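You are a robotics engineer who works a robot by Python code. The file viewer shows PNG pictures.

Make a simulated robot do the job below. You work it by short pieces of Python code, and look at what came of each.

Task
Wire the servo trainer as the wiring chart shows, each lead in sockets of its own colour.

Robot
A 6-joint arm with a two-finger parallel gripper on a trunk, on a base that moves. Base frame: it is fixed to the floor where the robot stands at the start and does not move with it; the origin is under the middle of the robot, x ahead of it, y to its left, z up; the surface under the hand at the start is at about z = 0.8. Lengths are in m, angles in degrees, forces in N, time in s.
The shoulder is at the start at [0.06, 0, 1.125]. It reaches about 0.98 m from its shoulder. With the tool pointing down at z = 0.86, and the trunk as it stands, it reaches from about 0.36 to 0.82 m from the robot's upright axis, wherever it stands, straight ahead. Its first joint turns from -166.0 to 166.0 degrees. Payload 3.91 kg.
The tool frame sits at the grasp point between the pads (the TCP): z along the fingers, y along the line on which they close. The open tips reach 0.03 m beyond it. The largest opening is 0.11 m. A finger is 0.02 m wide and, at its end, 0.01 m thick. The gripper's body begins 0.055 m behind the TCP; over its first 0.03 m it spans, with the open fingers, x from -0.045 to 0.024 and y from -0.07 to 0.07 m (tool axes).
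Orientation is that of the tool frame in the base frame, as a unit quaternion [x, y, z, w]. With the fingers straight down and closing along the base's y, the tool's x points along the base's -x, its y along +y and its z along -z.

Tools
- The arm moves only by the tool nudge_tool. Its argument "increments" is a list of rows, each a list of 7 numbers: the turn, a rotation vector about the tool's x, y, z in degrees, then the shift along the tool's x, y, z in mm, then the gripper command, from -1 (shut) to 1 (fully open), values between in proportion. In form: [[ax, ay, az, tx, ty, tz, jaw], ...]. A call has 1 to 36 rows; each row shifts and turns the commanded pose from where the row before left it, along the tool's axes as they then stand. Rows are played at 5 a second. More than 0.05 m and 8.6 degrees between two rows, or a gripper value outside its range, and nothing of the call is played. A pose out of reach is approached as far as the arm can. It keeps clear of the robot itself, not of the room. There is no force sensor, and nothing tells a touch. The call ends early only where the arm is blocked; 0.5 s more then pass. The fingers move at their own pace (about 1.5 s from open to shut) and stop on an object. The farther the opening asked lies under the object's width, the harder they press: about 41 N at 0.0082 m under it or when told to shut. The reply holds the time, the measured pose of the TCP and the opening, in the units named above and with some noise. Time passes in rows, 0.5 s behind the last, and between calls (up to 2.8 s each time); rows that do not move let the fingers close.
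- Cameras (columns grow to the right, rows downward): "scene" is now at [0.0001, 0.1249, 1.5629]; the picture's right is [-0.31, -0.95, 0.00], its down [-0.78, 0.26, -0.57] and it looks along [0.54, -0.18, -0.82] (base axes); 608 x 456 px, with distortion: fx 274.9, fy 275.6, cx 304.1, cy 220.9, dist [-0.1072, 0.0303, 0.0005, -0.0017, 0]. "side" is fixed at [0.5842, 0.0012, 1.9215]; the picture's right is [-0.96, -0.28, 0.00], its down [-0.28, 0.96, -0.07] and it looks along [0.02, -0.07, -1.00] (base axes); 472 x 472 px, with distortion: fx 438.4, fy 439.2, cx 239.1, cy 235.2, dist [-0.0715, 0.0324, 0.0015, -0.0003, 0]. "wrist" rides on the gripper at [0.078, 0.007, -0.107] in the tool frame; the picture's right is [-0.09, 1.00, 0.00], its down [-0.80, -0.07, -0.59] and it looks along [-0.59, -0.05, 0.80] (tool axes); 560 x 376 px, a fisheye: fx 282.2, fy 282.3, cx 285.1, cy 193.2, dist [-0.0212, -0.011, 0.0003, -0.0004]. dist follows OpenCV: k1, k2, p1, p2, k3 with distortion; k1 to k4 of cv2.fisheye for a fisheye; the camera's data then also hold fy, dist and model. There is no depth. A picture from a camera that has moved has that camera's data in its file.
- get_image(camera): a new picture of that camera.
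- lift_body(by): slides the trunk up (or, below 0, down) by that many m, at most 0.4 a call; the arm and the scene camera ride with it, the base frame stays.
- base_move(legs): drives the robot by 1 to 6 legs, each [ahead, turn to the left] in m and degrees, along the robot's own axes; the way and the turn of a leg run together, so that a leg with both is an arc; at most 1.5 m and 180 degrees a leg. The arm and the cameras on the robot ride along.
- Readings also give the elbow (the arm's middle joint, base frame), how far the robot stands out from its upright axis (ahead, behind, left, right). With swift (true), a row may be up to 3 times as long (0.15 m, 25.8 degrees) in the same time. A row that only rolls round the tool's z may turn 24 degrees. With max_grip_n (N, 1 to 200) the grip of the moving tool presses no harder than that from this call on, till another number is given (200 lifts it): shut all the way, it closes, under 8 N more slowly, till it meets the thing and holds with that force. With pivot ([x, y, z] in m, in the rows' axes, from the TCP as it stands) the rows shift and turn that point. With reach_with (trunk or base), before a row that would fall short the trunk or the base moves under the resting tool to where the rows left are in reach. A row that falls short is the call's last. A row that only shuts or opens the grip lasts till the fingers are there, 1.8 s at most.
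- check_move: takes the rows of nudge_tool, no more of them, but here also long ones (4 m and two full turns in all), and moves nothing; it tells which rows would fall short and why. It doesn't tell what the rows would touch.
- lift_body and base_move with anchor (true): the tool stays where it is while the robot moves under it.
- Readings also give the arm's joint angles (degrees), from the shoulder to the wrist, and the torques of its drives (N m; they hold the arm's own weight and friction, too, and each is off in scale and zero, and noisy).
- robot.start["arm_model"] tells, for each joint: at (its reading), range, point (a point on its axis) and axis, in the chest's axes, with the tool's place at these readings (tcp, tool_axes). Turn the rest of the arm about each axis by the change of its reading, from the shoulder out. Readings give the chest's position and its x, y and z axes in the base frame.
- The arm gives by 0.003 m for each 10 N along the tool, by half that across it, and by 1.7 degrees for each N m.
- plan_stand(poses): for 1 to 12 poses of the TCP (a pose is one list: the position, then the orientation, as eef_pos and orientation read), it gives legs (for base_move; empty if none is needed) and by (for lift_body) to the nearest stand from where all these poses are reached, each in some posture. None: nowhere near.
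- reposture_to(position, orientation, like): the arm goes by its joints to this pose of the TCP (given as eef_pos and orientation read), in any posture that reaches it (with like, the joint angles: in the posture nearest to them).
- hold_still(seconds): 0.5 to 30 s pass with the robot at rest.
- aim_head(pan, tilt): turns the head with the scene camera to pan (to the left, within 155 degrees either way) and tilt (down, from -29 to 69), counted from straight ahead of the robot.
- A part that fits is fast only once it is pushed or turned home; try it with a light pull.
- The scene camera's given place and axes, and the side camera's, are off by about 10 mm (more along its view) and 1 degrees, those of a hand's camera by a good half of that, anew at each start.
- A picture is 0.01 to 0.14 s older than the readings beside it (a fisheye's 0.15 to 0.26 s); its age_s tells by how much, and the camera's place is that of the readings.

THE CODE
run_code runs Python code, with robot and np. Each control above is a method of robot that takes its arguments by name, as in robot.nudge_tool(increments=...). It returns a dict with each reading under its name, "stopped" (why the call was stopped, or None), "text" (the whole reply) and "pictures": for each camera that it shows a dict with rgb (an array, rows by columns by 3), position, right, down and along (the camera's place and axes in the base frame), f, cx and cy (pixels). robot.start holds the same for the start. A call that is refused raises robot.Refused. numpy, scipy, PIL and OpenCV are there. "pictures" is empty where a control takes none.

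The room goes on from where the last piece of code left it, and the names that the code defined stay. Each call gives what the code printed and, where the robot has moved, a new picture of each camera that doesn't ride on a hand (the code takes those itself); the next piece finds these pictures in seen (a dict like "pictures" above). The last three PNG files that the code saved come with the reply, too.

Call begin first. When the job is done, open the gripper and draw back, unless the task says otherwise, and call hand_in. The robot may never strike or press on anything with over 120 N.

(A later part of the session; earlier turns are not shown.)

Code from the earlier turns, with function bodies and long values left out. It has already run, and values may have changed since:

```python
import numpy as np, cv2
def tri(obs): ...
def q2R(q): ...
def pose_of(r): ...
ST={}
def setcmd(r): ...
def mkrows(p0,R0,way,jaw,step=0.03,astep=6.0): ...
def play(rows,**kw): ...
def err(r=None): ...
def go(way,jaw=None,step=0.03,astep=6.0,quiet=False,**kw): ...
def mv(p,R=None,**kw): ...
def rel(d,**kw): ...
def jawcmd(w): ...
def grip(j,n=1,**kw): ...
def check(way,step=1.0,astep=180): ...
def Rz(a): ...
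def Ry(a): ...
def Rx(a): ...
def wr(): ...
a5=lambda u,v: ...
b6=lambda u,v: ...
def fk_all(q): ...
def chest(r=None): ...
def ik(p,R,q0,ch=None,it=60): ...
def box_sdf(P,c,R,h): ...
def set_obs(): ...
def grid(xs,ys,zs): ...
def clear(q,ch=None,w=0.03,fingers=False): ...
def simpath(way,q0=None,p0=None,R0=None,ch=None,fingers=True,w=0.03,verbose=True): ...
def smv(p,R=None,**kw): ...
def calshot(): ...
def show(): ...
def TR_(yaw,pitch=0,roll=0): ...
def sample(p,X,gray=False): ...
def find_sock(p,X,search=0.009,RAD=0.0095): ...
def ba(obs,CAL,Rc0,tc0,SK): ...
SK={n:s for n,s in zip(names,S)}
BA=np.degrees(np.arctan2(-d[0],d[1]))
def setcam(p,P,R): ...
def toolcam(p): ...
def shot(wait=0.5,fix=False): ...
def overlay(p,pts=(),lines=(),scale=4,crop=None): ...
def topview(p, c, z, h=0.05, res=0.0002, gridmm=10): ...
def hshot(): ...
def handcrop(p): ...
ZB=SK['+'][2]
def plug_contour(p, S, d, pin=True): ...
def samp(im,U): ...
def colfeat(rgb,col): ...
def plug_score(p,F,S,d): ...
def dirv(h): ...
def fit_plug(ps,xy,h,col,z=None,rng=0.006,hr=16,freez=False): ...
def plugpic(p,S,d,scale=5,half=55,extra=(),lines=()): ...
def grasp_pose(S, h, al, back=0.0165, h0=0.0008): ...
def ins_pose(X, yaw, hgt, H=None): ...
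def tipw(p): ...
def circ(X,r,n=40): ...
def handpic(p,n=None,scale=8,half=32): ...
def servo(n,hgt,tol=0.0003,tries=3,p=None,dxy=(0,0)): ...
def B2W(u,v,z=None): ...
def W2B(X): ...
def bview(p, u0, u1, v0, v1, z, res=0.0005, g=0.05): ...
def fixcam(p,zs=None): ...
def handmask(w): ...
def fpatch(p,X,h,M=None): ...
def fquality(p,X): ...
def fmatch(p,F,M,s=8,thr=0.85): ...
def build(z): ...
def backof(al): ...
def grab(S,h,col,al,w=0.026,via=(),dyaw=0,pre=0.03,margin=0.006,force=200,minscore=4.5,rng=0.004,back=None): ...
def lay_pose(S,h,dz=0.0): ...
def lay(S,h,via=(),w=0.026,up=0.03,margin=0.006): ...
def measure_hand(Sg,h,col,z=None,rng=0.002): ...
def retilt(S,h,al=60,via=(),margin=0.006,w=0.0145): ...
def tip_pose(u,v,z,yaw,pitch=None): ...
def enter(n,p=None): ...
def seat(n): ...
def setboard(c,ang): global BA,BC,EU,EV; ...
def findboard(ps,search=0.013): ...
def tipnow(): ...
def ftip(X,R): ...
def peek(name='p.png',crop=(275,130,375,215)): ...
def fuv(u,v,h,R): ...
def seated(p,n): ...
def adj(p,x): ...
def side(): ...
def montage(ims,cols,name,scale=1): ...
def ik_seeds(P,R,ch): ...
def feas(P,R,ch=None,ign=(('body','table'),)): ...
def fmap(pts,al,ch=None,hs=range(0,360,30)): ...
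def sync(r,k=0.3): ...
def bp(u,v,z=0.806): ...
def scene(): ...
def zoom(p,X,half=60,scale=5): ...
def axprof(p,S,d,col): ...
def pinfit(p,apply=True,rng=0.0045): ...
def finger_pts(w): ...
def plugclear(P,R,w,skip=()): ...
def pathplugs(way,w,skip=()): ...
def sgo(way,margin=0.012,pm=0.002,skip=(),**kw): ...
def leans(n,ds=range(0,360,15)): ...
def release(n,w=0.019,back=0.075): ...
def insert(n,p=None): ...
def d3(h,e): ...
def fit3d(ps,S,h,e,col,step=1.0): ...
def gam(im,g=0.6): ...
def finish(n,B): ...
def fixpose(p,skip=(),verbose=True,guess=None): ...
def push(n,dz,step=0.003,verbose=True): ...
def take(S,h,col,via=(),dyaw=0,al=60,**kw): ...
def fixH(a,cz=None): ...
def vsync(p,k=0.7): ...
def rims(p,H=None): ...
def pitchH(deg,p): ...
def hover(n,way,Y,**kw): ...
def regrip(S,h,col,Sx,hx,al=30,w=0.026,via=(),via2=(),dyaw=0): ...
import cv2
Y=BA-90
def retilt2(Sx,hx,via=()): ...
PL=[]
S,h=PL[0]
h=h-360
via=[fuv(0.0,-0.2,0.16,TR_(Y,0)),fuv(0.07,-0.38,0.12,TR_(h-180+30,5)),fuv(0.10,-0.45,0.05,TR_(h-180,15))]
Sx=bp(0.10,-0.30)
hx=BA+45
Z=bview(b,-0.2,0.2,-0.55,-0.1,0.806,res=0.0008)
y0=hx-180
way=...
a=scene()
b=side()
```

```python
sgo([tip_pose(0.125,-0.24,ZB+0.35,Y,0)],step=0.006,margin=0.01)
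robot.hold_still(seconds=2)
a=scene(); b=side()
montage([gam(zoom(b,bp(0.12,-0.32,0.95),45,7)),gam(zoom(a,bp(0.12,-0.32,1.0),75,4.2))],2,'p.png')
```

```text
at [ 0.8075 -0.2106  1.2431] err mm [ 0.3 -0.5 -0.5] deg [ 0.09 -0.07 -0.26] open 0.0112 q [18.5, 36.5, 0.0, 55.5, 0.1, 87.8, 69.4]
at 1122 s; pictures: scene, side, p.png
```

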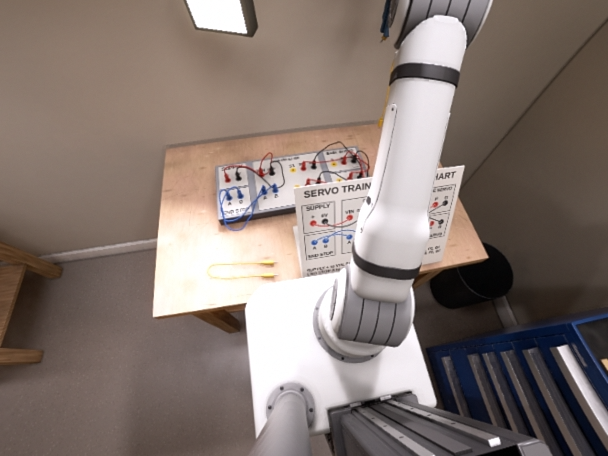

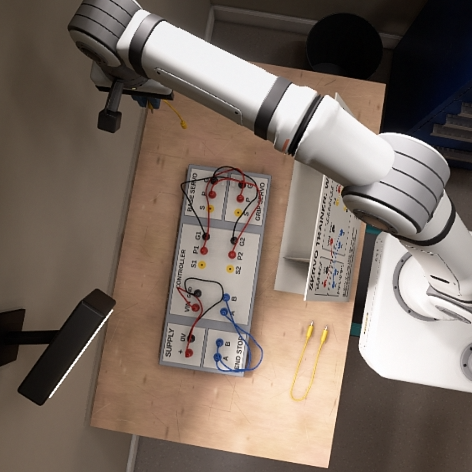

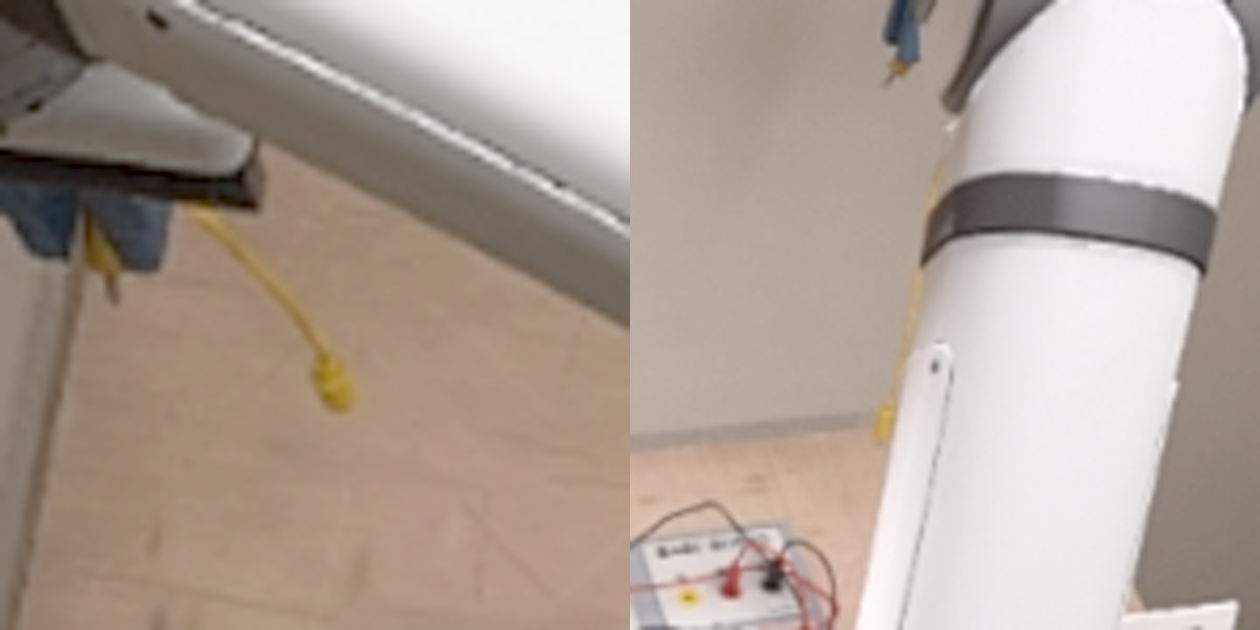

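```python
X=tri([(b,(183,125)),(a,(381,123))]); print(X, W2B(X[0]))
way=[tip_pose(0.125,-0.24,1.14,Y,0),tip_pose(0.11,-0.245,1.11,Y,0),tip_pose(0.07,-0.25,1.07,Y,0),tip_pose(0.01,-0.24,1.025,Y,-10),tip_pose(-0.015,-0.18,ZB+0.13,Y),tip_pose(-0.012,-0.134,ZB+0.09,Y)]
sgo(way,step=0.010,margin=0.008)
w=shot(fix=True); a=scene(); b=side()
montage([bview(b,-0.2,0.25,-0.55,-0.0,0.806,res=0.0008),zoom(a,bp(0.0,-0.2,0.88),60,4),w['rgb']],3,'p.png')
```

```text
(array([ 0.8174, -0.2666,  0.8929]), [array([-1.5,  2.9]), array([ 2.3, -0.1])]) [ 0.1263 -0.308 ]
at [ 0.6519 -0.0999  0.98  ] err mm [ 0.3 -2.  -1.7] deg [ 0.02 -0.12  0.07] open 0.0112 q [-3.2, 29.9, 0.0, 118.1, -46.9, 42.8, 129.0]
  fix 2 sockets 10 labels; dP [-0.69 -2.79 -1.16] dR [ 0.13 -0.22  0.22] rms 0.18
at 1135 s; pictures: scene, side, p.png
```

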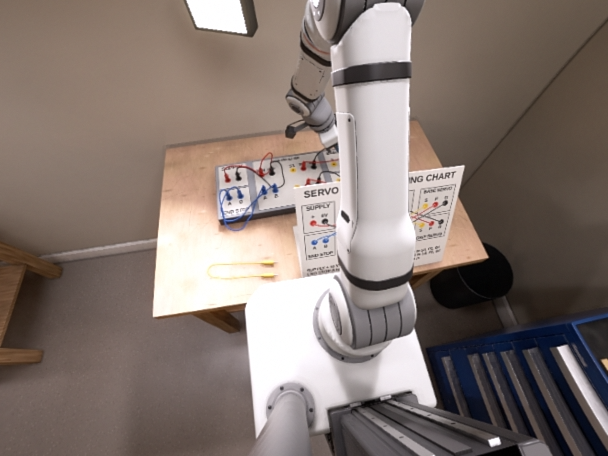

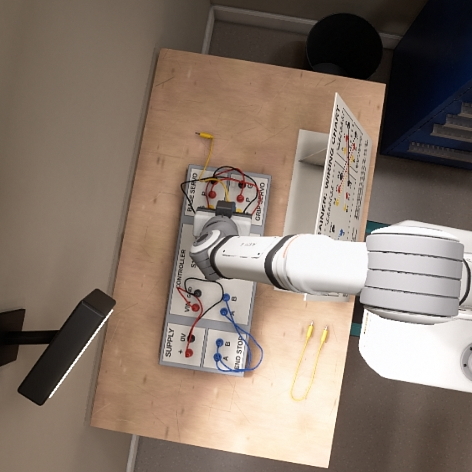

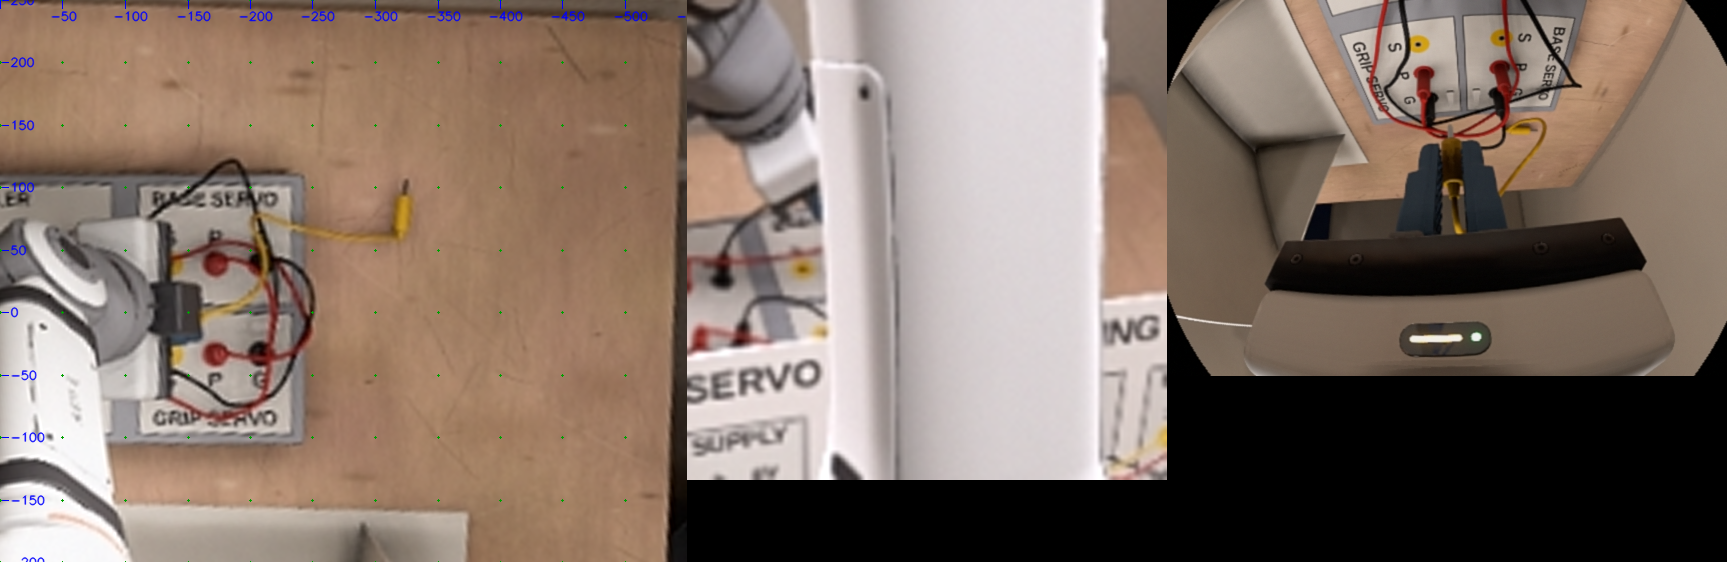

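```python
way=[tip_pose(-0.015,-0.133,ZB+0.025,Y),ins_pose(SK['Sg'],Y,0.014)]
print([plugclear(P_,R_,0.011) for P_,R_ in way], plugclear(*ins_pose(SK['Sg'],Y,-0.014),0.019))
B1=hover('Sg',way,Y)
```

```text
[(0.0331, 'Pg'), (0.0275, 'Pg')] (0.0243, 'Pg')
at [ 0.6294 -0.1006  0.9035] err mm [ 0.5  0.7 -0.2] deg [ 0.17 -0.11  0.07] open 0.0111 q [-3.5, 38.0, 0.0, 122.0, -58.5, 35.5, 144.3]
  fix 2 sockets 11 labels; dP [ 0.14 -1.5  -0.85] dR [ 0.1  -0.17  0.21] rms 0.07
  pin: along 0.0 mm (contrast 16), across -1.00 (-1)
tip [ 0.4 -1.3 11.1] tq [0.57, -18.85, -1.04, -4.09, -0.18, 0.6, -0.08]
at 1142 s; pictures: scene, side, p.png
```

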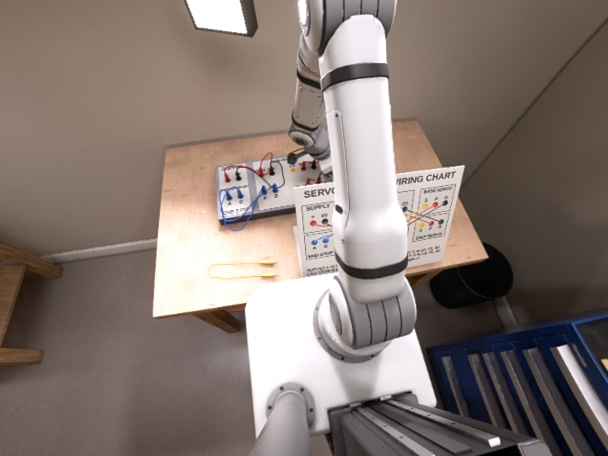

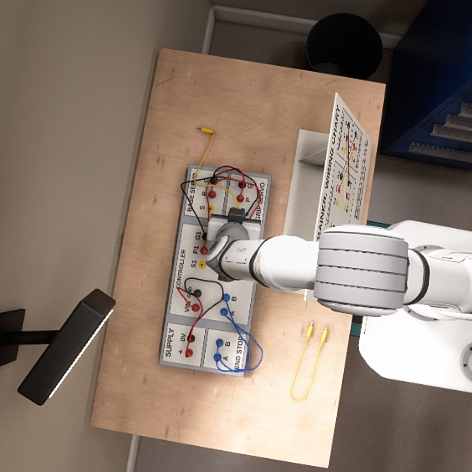

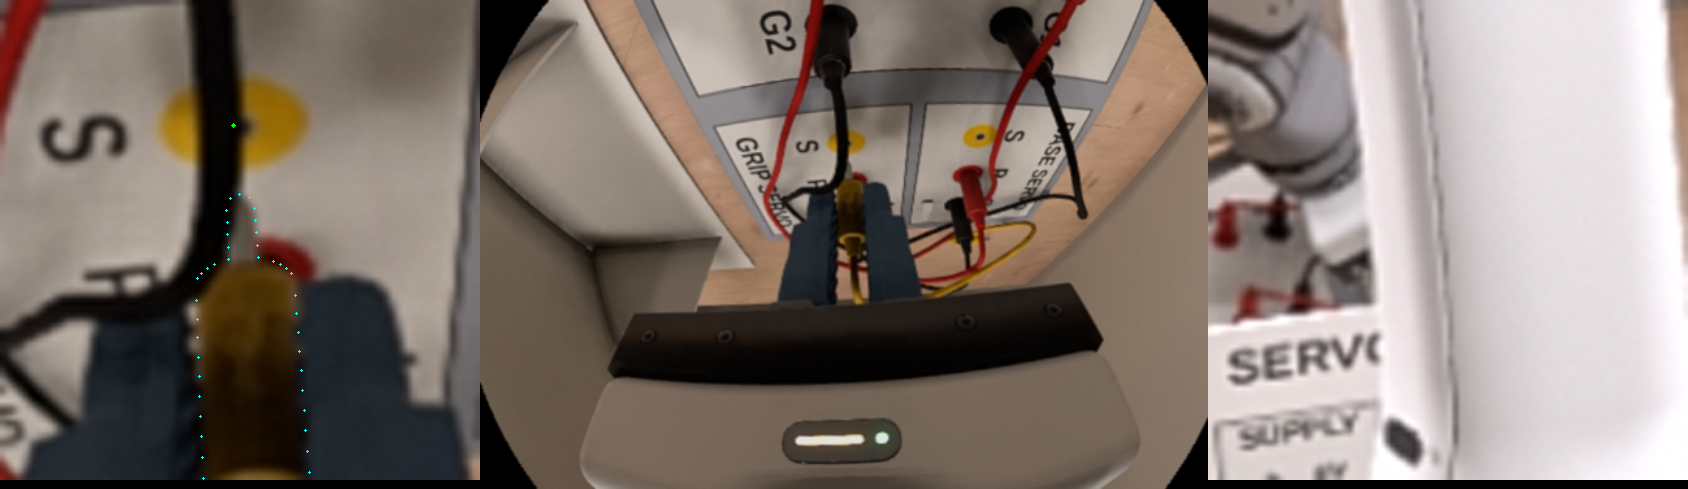

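```python
print(finish('Sg',B1))
```

```text
tip-socket mm [ 0.43 -1.3  11.1 ] lag [ 0.14 -1.5  -0.85]
  tip-socket mm [ 0.05 -0.33  2.47] lag [ 0.18 -1.84 -0.38]
  push: tip [ 0.07 -0.37 -3.94] lag [-0.  -1.8  0.1] 12 tq2 -17.82
  push: tip [ 0.12 -0.38 -8.74] lag [ 0.1 -1.6  1.3] 12 tq2 -16.82
  push: tip [  0.13  -0.34 -14.01] lag [ 0.1 -1.5  2. ] 12 tq2 -15.79
  push: tip [  0.15  -0.35 -14.41] lag [ 0.1 -1.4  3.5] 12 tq2 -14.92
  push: tip [  0.16  -0.42 -14.45] lag [-0.1 -1.2  5.4] 10 tq2 -12.37
seated Sg
opening 0.0189
  back: lag [ 0.1 -1.9 -0.9] 13 tq [  0.58 -19.11  -4.02  -0.17   0.52]
  back: lag [-0.6 -2.  -1.5] 11 tq [  0.78 -18.71  -4.5   -0.17   0.51]
  back: lag [-0.4 -2.1 -0.9] 13 tq [  0.42 -18.02  -4.65  -0.2    0.48]
  back: lag [ 0.3 -2.4 -1.1] 13 tq [  0.51 -17.91  -4.96  -0.21   0.47]
True
at 1157 s; pictures: scene, side, p.png
```

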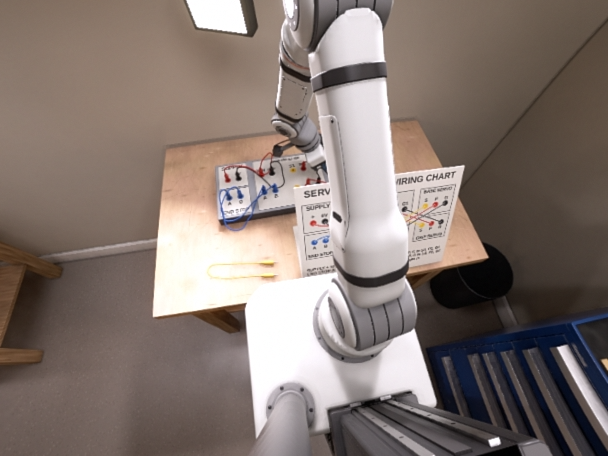

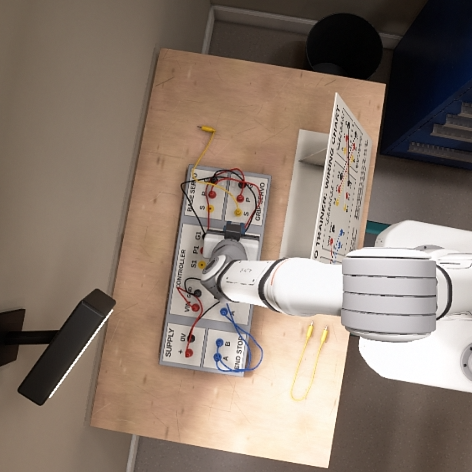

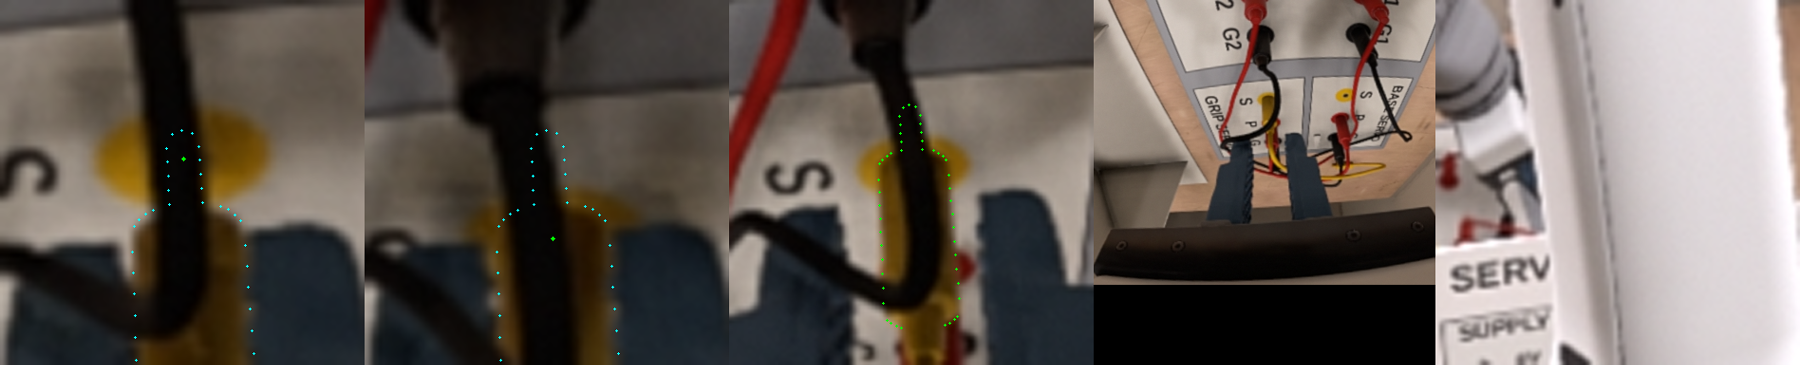

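```python
sgo([(ST['p']-ST['R'][:,2]*0.04,ST['R'])],step=0.008,margin=0.008)
w=shot(fix=True); b=side(); a=scene()
montage([gam(cv2.resize(w['rgb'][:260,130:430],None,fx=2.5,fy=2.5,interpolation=cv2.INTER_CUBIC)),bview(b,-0.15,0.2,-0.4,-0.0,0.806,res=0.0006)],2,'p.png')
```

```text
at [ 0.6211 -0.0434  0.9753] err mm [ 1.1  0.  -1.2] deg [-0.01  0.01 -0.14] open 0.019 q [-11.1, 29.1, 0.0, 121.2, -44.6, 44.3, 135.4]
  fix 1 sockets 9 labels; dP [-0.4  -1.51 -1.42] dR [-0.05 -0.14  0.07] rms 0.06
at 1159 s; pictures: scene, side, p.png
```

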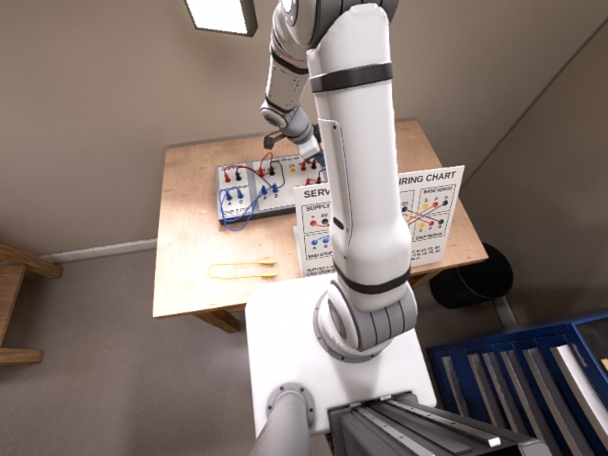

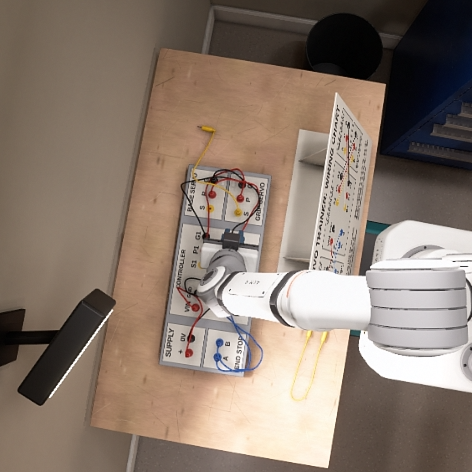

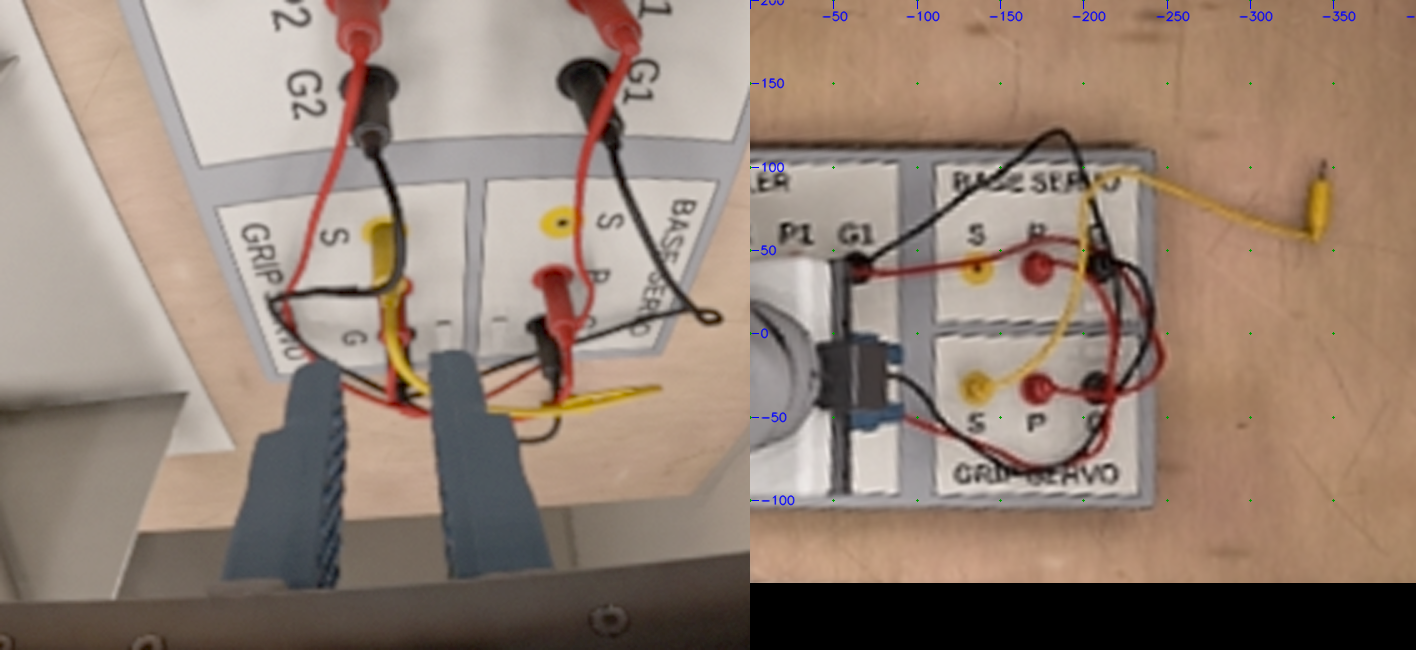

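```python
S,h=fit_plug(b,bp(0.092,-0.342)[:2],BA-3,'y',z=0.806,rng=0.012,hr=16); print(W2B(S),h-BA)
for al in (60,45,30,15):
    r=feas(*grasp_pose(S,h,al)); print(al,None if r is None else (r[0],np.round(r[1])))
for uv in [(0.12,-0.29),(0.14,-0.29),(0.14,-0.31),(0.16,-0.28)]:
  for hh in (15,25,35):
    r=feas(*grasp_pose(bp(*uv),BA+hh,60)); r2=feas(*grasp_pose(bp(*uv),BA+hh,15)); print(uv,hh,None if r is None else (r[0],np.round(r[1])),r2[0])
```

```text
plug shoulder [ 0.7849 -0.3056  0.806 ] heading 4.7 score 11.2
[ 0.0884 -0.3416] -3.9169439815020173
60 ((-0.001, 'fore', 'chart'), array([ 39.,  61.,   0., 111., 139.,  53.,   6.]))
45 ((0.032, 'fore', 'chart'), array([ 36.,  56.,   0., 108., 132.,  33.,  17.]))
30 ((0.049, 'body', 'board'), array([ 33.,  54.,   0., 101.,  96.,  15.,  56.]))
15 ((0.057, 'body', 'board'), array([ 30.,  56.,   0.,  91.,  20.,  21., 133.]))
(0.12, -0.29) 15 ((0.021, 'body', 'board'), array([ 37.,  63.,   0., 103., 117.,  52.,  15.])) (0.04, 'body', 'board')
(0.12, -0.29) 25 ((0.03, 'fore', 'chart'), array([ 39.,  64.,   0.,  96., 101.,  54.,  22.])) (0.045, 'body', 'board')
(0.12, -0.29) 35 ((0.037, 'fore', 'chart'), array([41., 67.,  0., 89., 87., 58., 29.])) (0.05, 'body', 'board')
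(0.14, -0.29) 15 ((0.021, 'body', 'board'), array([ 36.,  63.,   0., 100., 117.,  51.,  17.])) (0.038, 'cam', 'wall')
(0.14, -0.29) 25 ((0.037, 'body', 'board'), array([ 38.,  65.,   0.,  93., 101.,  53.,  24.])) (0.037, 'cam', 'wall')
(0.14, -0.29) 35 ((0.049, 'fore', 'chart'), array([39., 68.,  0., 85., 87., 58., 31.])) (0.038, 'cam', 'wall')
(0.14, -0.31) 15 ((0.037, 'fore', 'chart'), array([ 38.,  64.,   0.,  97., 114.,  51.,  20.])) (0.038, 'cam', 'wall')
(0.14, -0.31) 25 ((0.04, 'fore', 'chart'), array([40., 66.,  0., 90., 98., 54., 27.])) (0.037, 'cam', 'wall')
(0.14, -0.31) 35 ((0.046, 'fore', 'chart'), array([41., 69.,  0., 82., 84., 58., 34.])) (0.038, 'cam', 'wall')
(0.16, -0.28) 15 ((0.011, 'body', 'board'), array([ 34.,  64.,   0.,  98., 118.,  50.,  18.])) (0.019, 'cam', 'wall')
(0.16, -0.28) 25 ((0.028, 'body', 'board'), array([ 36.,  66.,   0.,  91., 102.,  52.,  26.])) (0.018, 'cam', 'wall')
(0.16, -0.28) 35 ((0.045, 'body', 'board'), array([37., 69.,  0., 83., 88., 57., 33.])) (0.019, 'cam', 'wall')
at 1159 s; pictures: none, as the robot has not moved
```

```python
via=[fuv(-0.02,-0.10,0.15,TR_(Y,-10)),fuv(0.04,-0.26,0.16,TR_(h-180+50,0)),fuv(0.07,-0.34,0.08,TR_(h-180,12))]
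a=take(S,h,'y',al=15,via=via,w=0.023)
print(ST['H'])
```

```text
fix 1 sockets 3 labels; dP [ 1.67 -1.47 -0.2 ] dR [ 0.05 -0.03  0.69] rms 0.22
  plug shoulder [ 0.7889 -0.3086  0.806 ] heading 2.9 score 10.7
  plug shoulder [ 0.7894 -0.3074  0.806 ] heading 4.2 score 8.1
opening 0.0108
  fix 1 sockets 3 labels; dP [ 2.53  0.3  -0.59] dR [0.01 0.06 0.55] rms 0.08
  plug shoulder [ 0.7891 -0.3071  0.806 ] heading 5.6 score 8.9
  in tool [ 0.0133 -0.0002  0.0308] [ 0.9662 -0.0002  0.2578] corner z 0.8008 moved mm [-0.4  0.3  0. ]
(array([0.0136, 0.0003, 0.0309]), array([0.9662, 0.    , 0.2578]))
at 1168 s; pictures: scene, side, g.png
```

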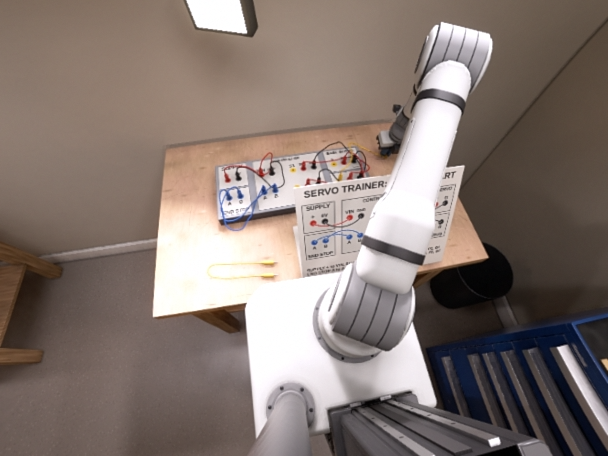

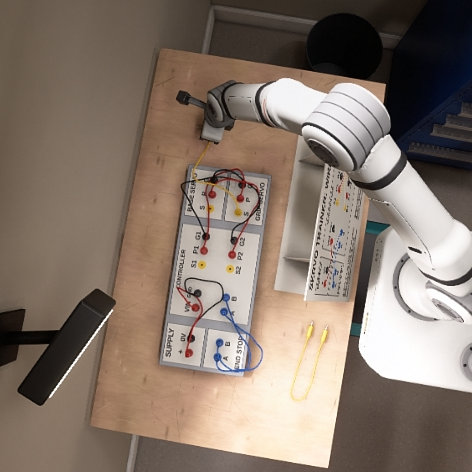

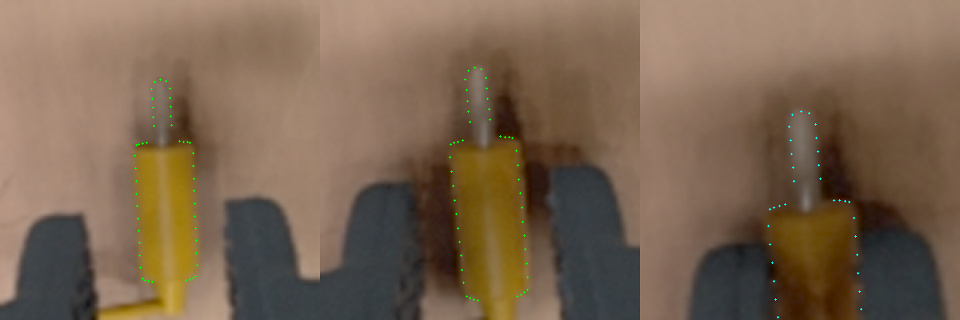

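```python
R1=TR_(BA-180+5,10); hx=BA+28; Sx=bp(0.135,-0.295)
sgo([(ST['p']+[0,0,0.02],ST['R']),fuv(0.05,-0.35,0.06,R1),fuv(0.0,-0.36,0.06,R1),fuv(0.02,-0.35,0.0,R1),fuv(0.08,-0.32,-0.015,TR_(hx-180-10,15)),fuv(0.118,-0.303,-0.02,TR_(hx-180,15))],step=0.010,margin=0.004)
w=shot(); b=side(); a=scene()
montage([bview(b,-0.15,0.25,-0.45,-0.05,0.806,res=0.0007),gam(zoom(a,bp(0.08,-0.26,0.85),45,6)),gam(w['rgb'])],3,'p.png')
```

```text
at [ 0.8025 -0.2685  0.8491] err mm [ 0.4 -0.9  0.3] deg [-0.18 -0.06 -0.31] open 0.0108 q [27.4, 57.2, 0.0, 83.6, 23.3, 33.3, 103.5]
at 1176 s; pictures: scene, side, p.png
```

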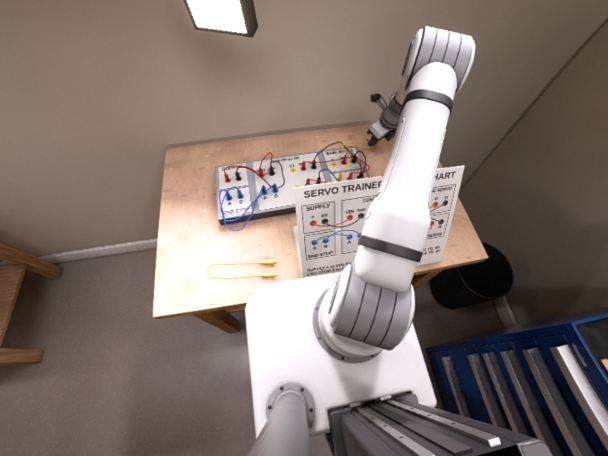

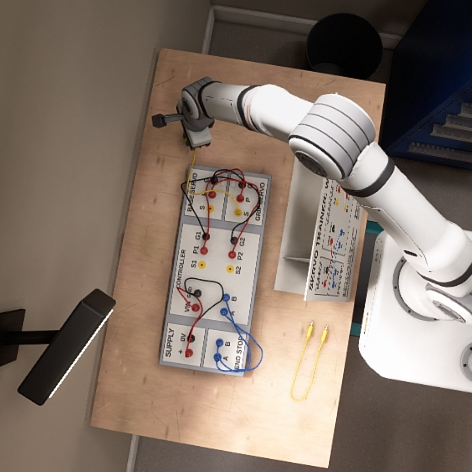

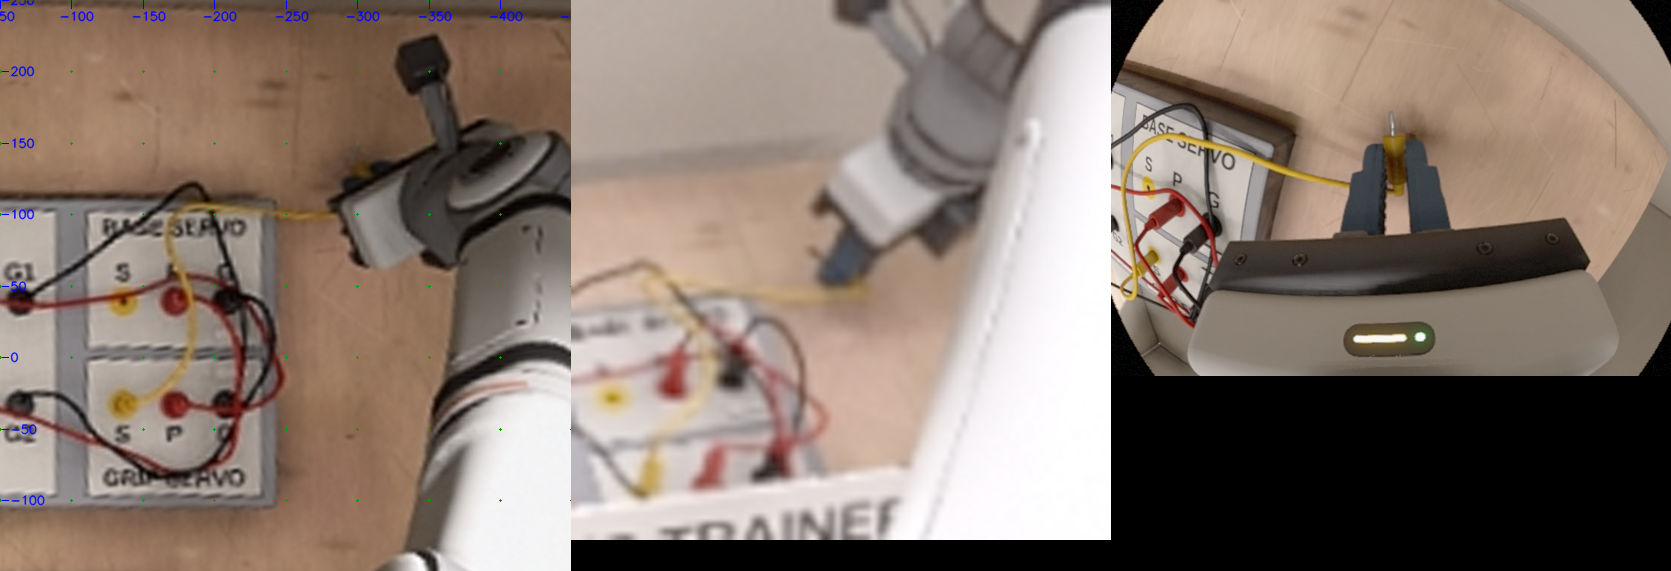

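```python
a=retilt(Sx,hx,margin=0.004)
print(a.get('nob'),ST['H'],a['r']['opening'])
s_,y_,c_=pinfit(a); print(ST['H'])
montage([gam(a['rgb']),gam(handpic(a,scale=5,half=40)),rims(a)[:800:2,::2]],3,'g.png')
```

```text
opening 0.015
  plug shoulder [ 0.8218 -0.2562  0.806 ] heading 38.8 score 9.3
opening 0.0109
  fix 0 sockets 8 labels; dP [ 1.08 -0.13  0.32] dR [ 0.16 -0.05 -0.2 ] rms 0.05
  plug shoulder [ 0.819  -0.2563  0.806 ] heading 35.3 score 10.1
  in tool [0.0013 0.     0.039 ] [0.498  0.0005 0.8672] corner z 0.8007 back 0.0135 moved mm [-1.8 -1.4  0. ]
8 (array([0.0014, 0.0003, 0.0392]), array([0.498 , 0.    , 0.8672])) 0.0109
  pin: along 1.0 mm (contrast 28), across 0.10 (16)
(array([0.0019, 0.0003, 0.0401]), array([0.498 , 0.    , 0.8672]))
at 1183 s; pictures: scene, side, g.png
```

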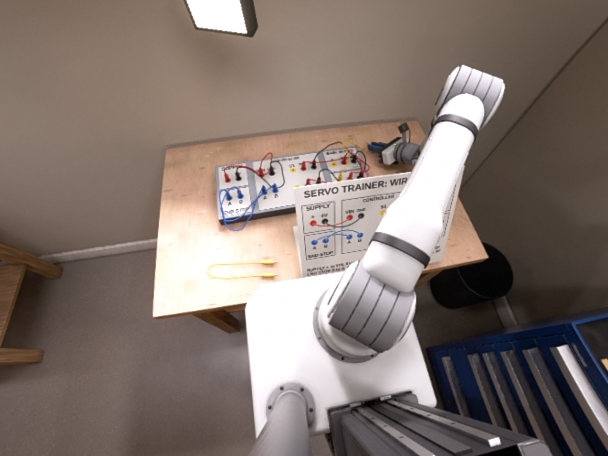

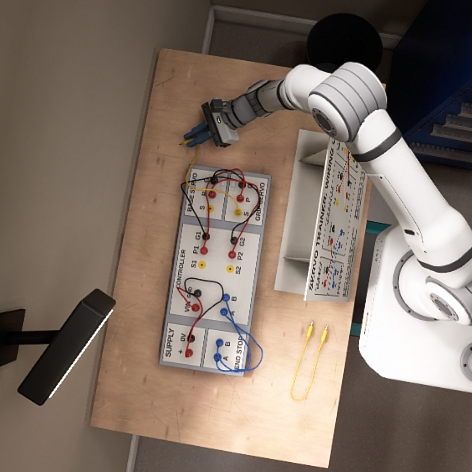

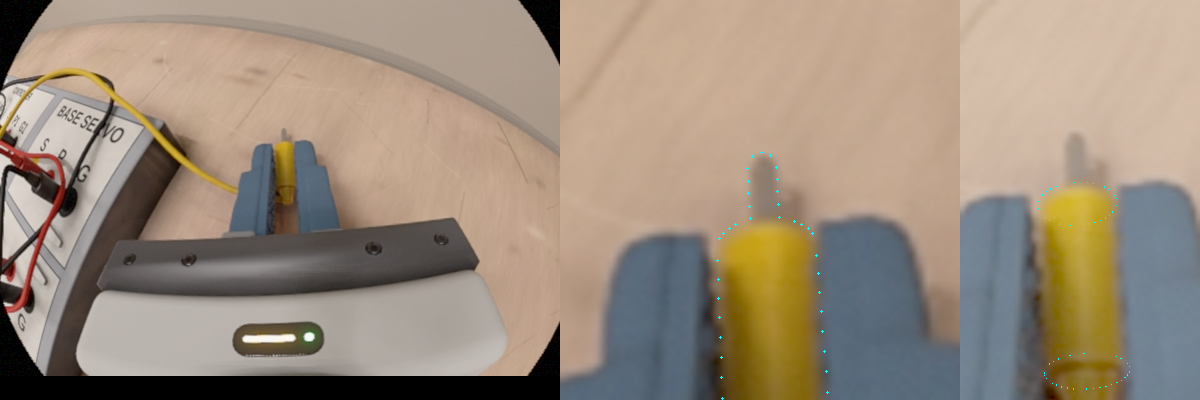

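```python
y0=hx-180
way=[(ST['p']+[0,0,0.02],ST['R']),tip_pose(0.12,-0.285,ZB+0.04,y0+5,48),tip_pose(0.08,-0.26,ZB+0.13,y0+15,35),tip_pose(0.05,-0.22,ZB+0.19,y0+22,20)]
sgo(way,step=0.010,astep=4,margin=0.004)
w=shot(); b=side(); a=scene()
montage([bview(b,-0.15,0.25,-0.45,-0.05,0.806,res=0.0007),gam(zoom(a,bp(0.05,-0.2,0.93),60,4.5)),gam(w['rgb'])],3,'p.png')
```

```text
at [ 0.7142 -0.2128  1.0752] err mm [-0.8  0.3 -0.4] deg [ 0.08 -0.26 -0.41] open 0.0109 q [28.1, 27.2, 0.0, 100.3, 25.6, 51.8, 84.1]
at 1189 s; pictures: scene, side, p.png
```

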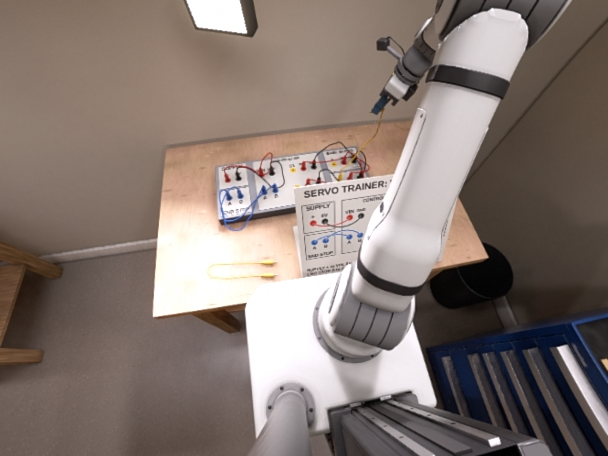

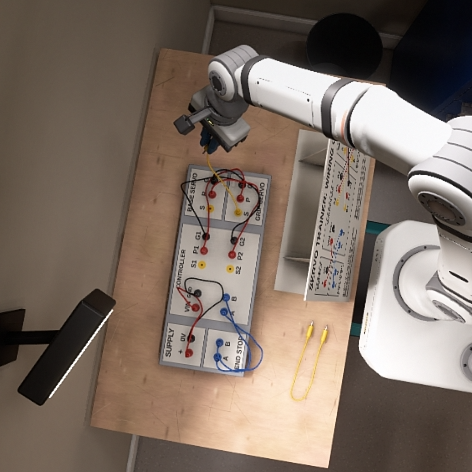

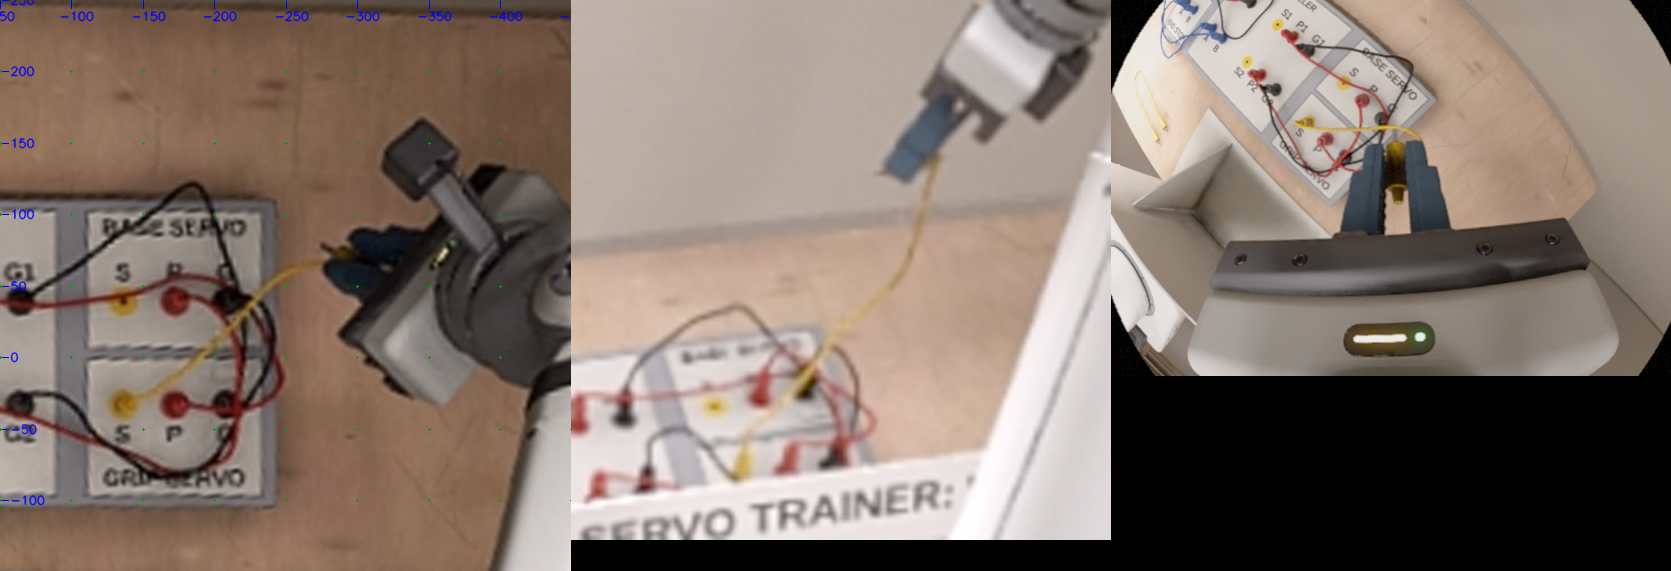

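```python
leans('S1',range(60,136,15))
way=[tip_pose(0.02,-0.15,ZB+0.20,Y-15,5),tip_pose(0.01,-0.08,ZB+0.17,Y,-15),tip_pose(0.01,-0.03,ZB+0.12,Y)]
simpath(way+[tip_pose(0.025,0.003,ZB+0.075,Y),ins_pose(SK['S1'],Y,0.04),ins_pose(SK['S1'],Y,-0.014)])
sgo(way,step=0.012,astep=4,margin=0.015)
w=shot(); b=side(); a=scene()
montage([bview(b,-0.15,0.2,-0.3,0.1,0.806,res=0.0007),gam(zoom(a,bp(0.0,-0.08,0.93),60,4.5)),gam(w['rgb'])],3,'p.png')
```

```text
60 yaw -111 (0.062, 'cam', 'board') q [-25.  59. 151.] (0.0189, 'P1')
75 yaw -96 (0.062, 'cam', 'board') q [-33.  52. 145.] (0.0223, 'P1')
90 yaw -81 (0.062, 'cam', 'board') q [-42.  45. 141.] (0.025, 'P1')
105 yaw -66 (0.062, 'cam', 'board') q [-53.  38. 139.] (0.0223, 'P1')
120 yaw -51 (0.062, 'cam', 'board') q [-68.  31. 140.] (0.0188, 'P1')
135 yaw -36 (0.062, 'cam', 'board') q [-88.  26. 145.] (0.0137, 'P1')
  sim ok True maxjump 5.8 q [-19.  48.   0. 104. -42.  45. 141.] [(0.007, 'fing', 'board', 5), (0.047, 'fing', 'table', 5), (0.053, 'wrist', 'lamp', 3), (0.062, 'cam', 'board', 5)]
at [0.6579 0.0077 1.0096] err mm [ 0.2 -1.1  0.4] deg [ 0.03  0.15 -0.17] open 0.0109 q [-15.5, 30.4, 0.0, 110.6, -37.3, 53.0, 129.7]
at 1195 s; pictures: scene, side, p.png
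```

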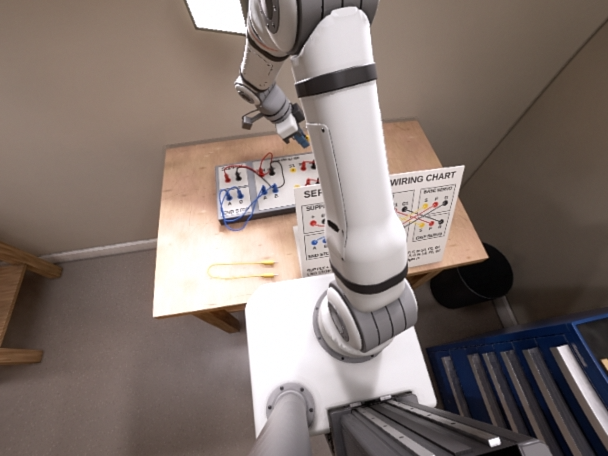

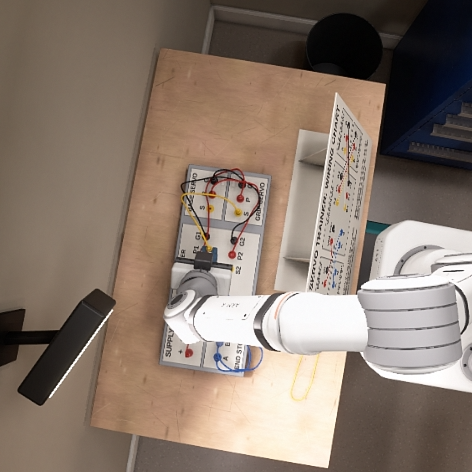

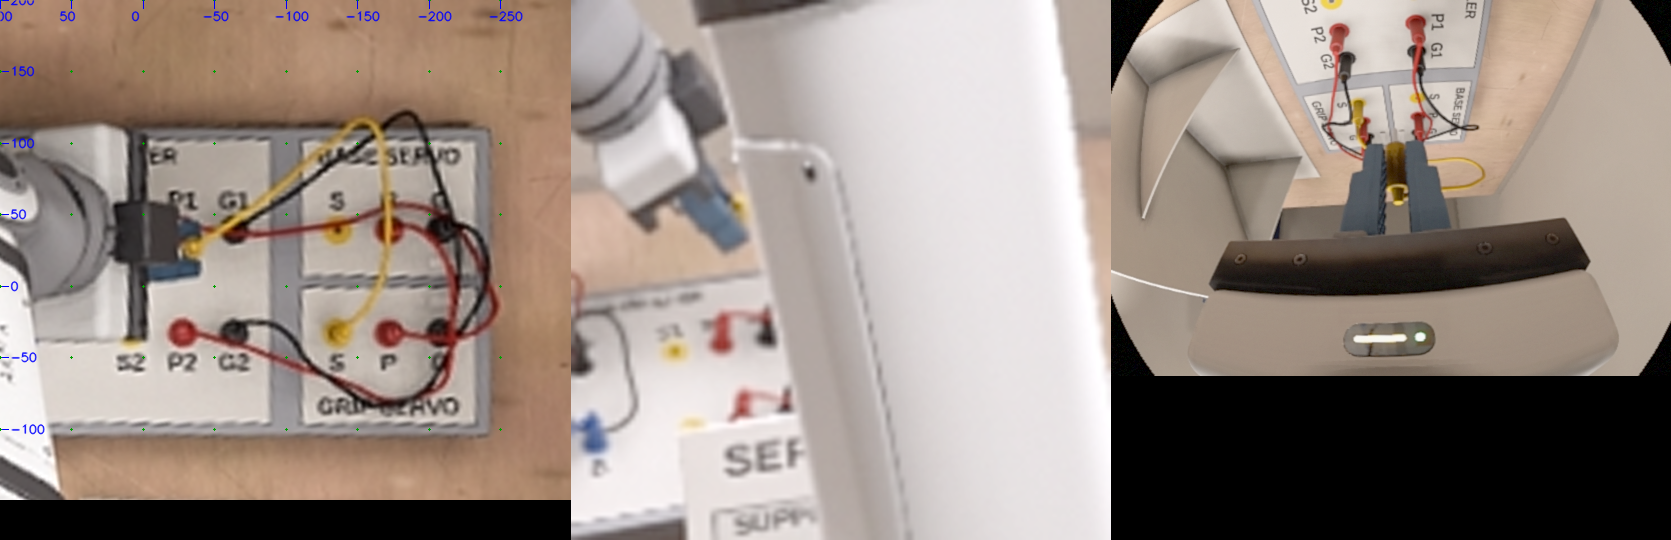

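```python
B1=hover('S1',[tip_pose(0.025,0.003,ZB+0.075,Y),ins_pose(SK['S1'],Y,0.04)],Y)
```

```text
at [0.6788 0.0484 0.9014] err mm [1.7 0.3 0.2] deg [0.2  0.05 0.03] open 0.0109 q [-18.8, 45.3, 0.0, 104.2, -40.2, 47.5, 138.5]
  fix 2 sockets 9 labels; dP [-0.26 -0.42  0.37] dR [ 0.1  -0.04  0.22] rms 0.09
  pin: along 0.1 mm (contrast 50), across 0.30 (8)
tip [ 0.1 -0.3 12.4] tq [0.74, -22.2, -0.77, -5.4, -0.27, 0.59, -0.07]
at 1198 s; pictures: scene, side, p.png
```

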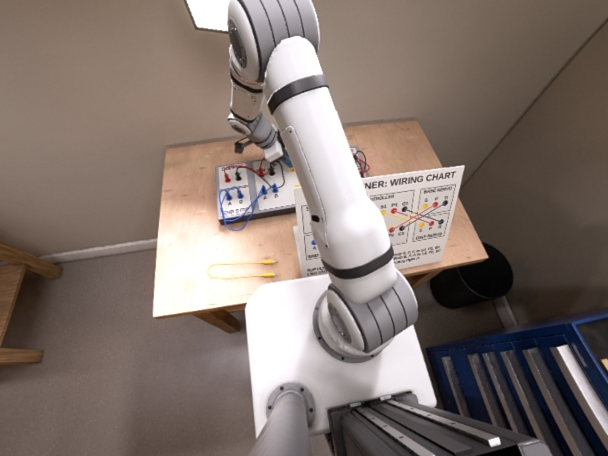

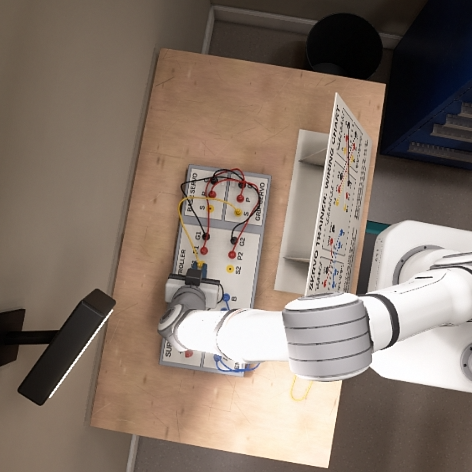

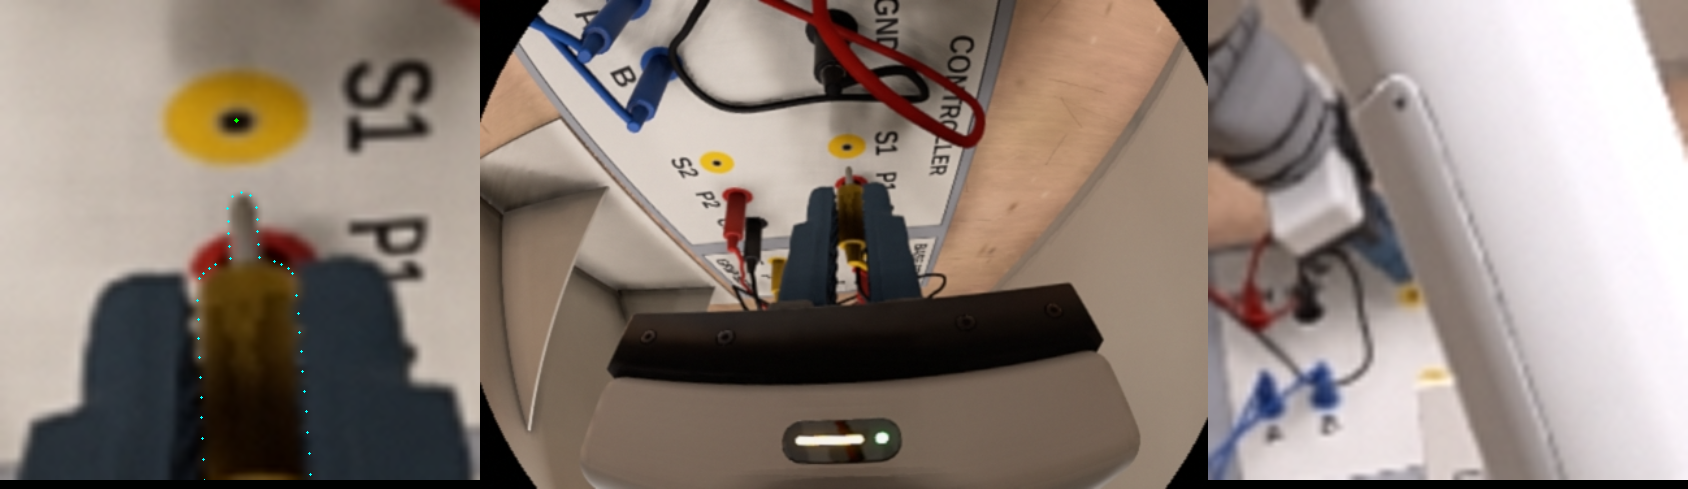

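```python
print(finish('S1',B1))
```

```text
tip-socket mm [ 0.05 -0.26 12.36] lag [-0.26 -0.42  0.37]
  tip-socket mm [0.12 0.09 1.41] lag [-0.1  -0.35 -0.2 ]
  push: tip [-0.08 -0.89 -4.01] lag [-0.3 -1.1  0.2] 9 tq2 -21.48
  push: tip [-0.06 -0.92 -8.71] lag [-0.3 -1.2  1.5] 7 tq2 -20.61
  push: tip [ -0.04  -0.93 -13.94] lag [-0.4 -1.   2.2] 8 tq2 -18.69
  push: tip [ -0.03  -0.89 -14.91] lag [-0.4 -0.8  3.2] 9 tq2 -18.42
  push: tip [ -0.02  -0.96 -14.96] lag [-0.4 -0.8  5.1] 8 tq2 -16.44
seated S1
opening 0.0188
  back: lag [-0.5 -1.1 -0.5] 8 tq [  0.62 -21.76  -5.48  -0.3    0.52]
  back: lag [-0.8 -0.3 -0.2] 8 tq [  0.81 -21.57  -5.53  -0.29   0.53]
  back: lag [-0.3 -0.4 -0.1] 9 tq [  0.8  -21.54  -5.77  -0.26   0.49]
  back: lag [-0.6 -0.6 -0.5] 10 tq [  0.75 -21.3   -6.12  -0.31   0.5 ]
True
at 1211 s; pictures: scene, side, p.png
```

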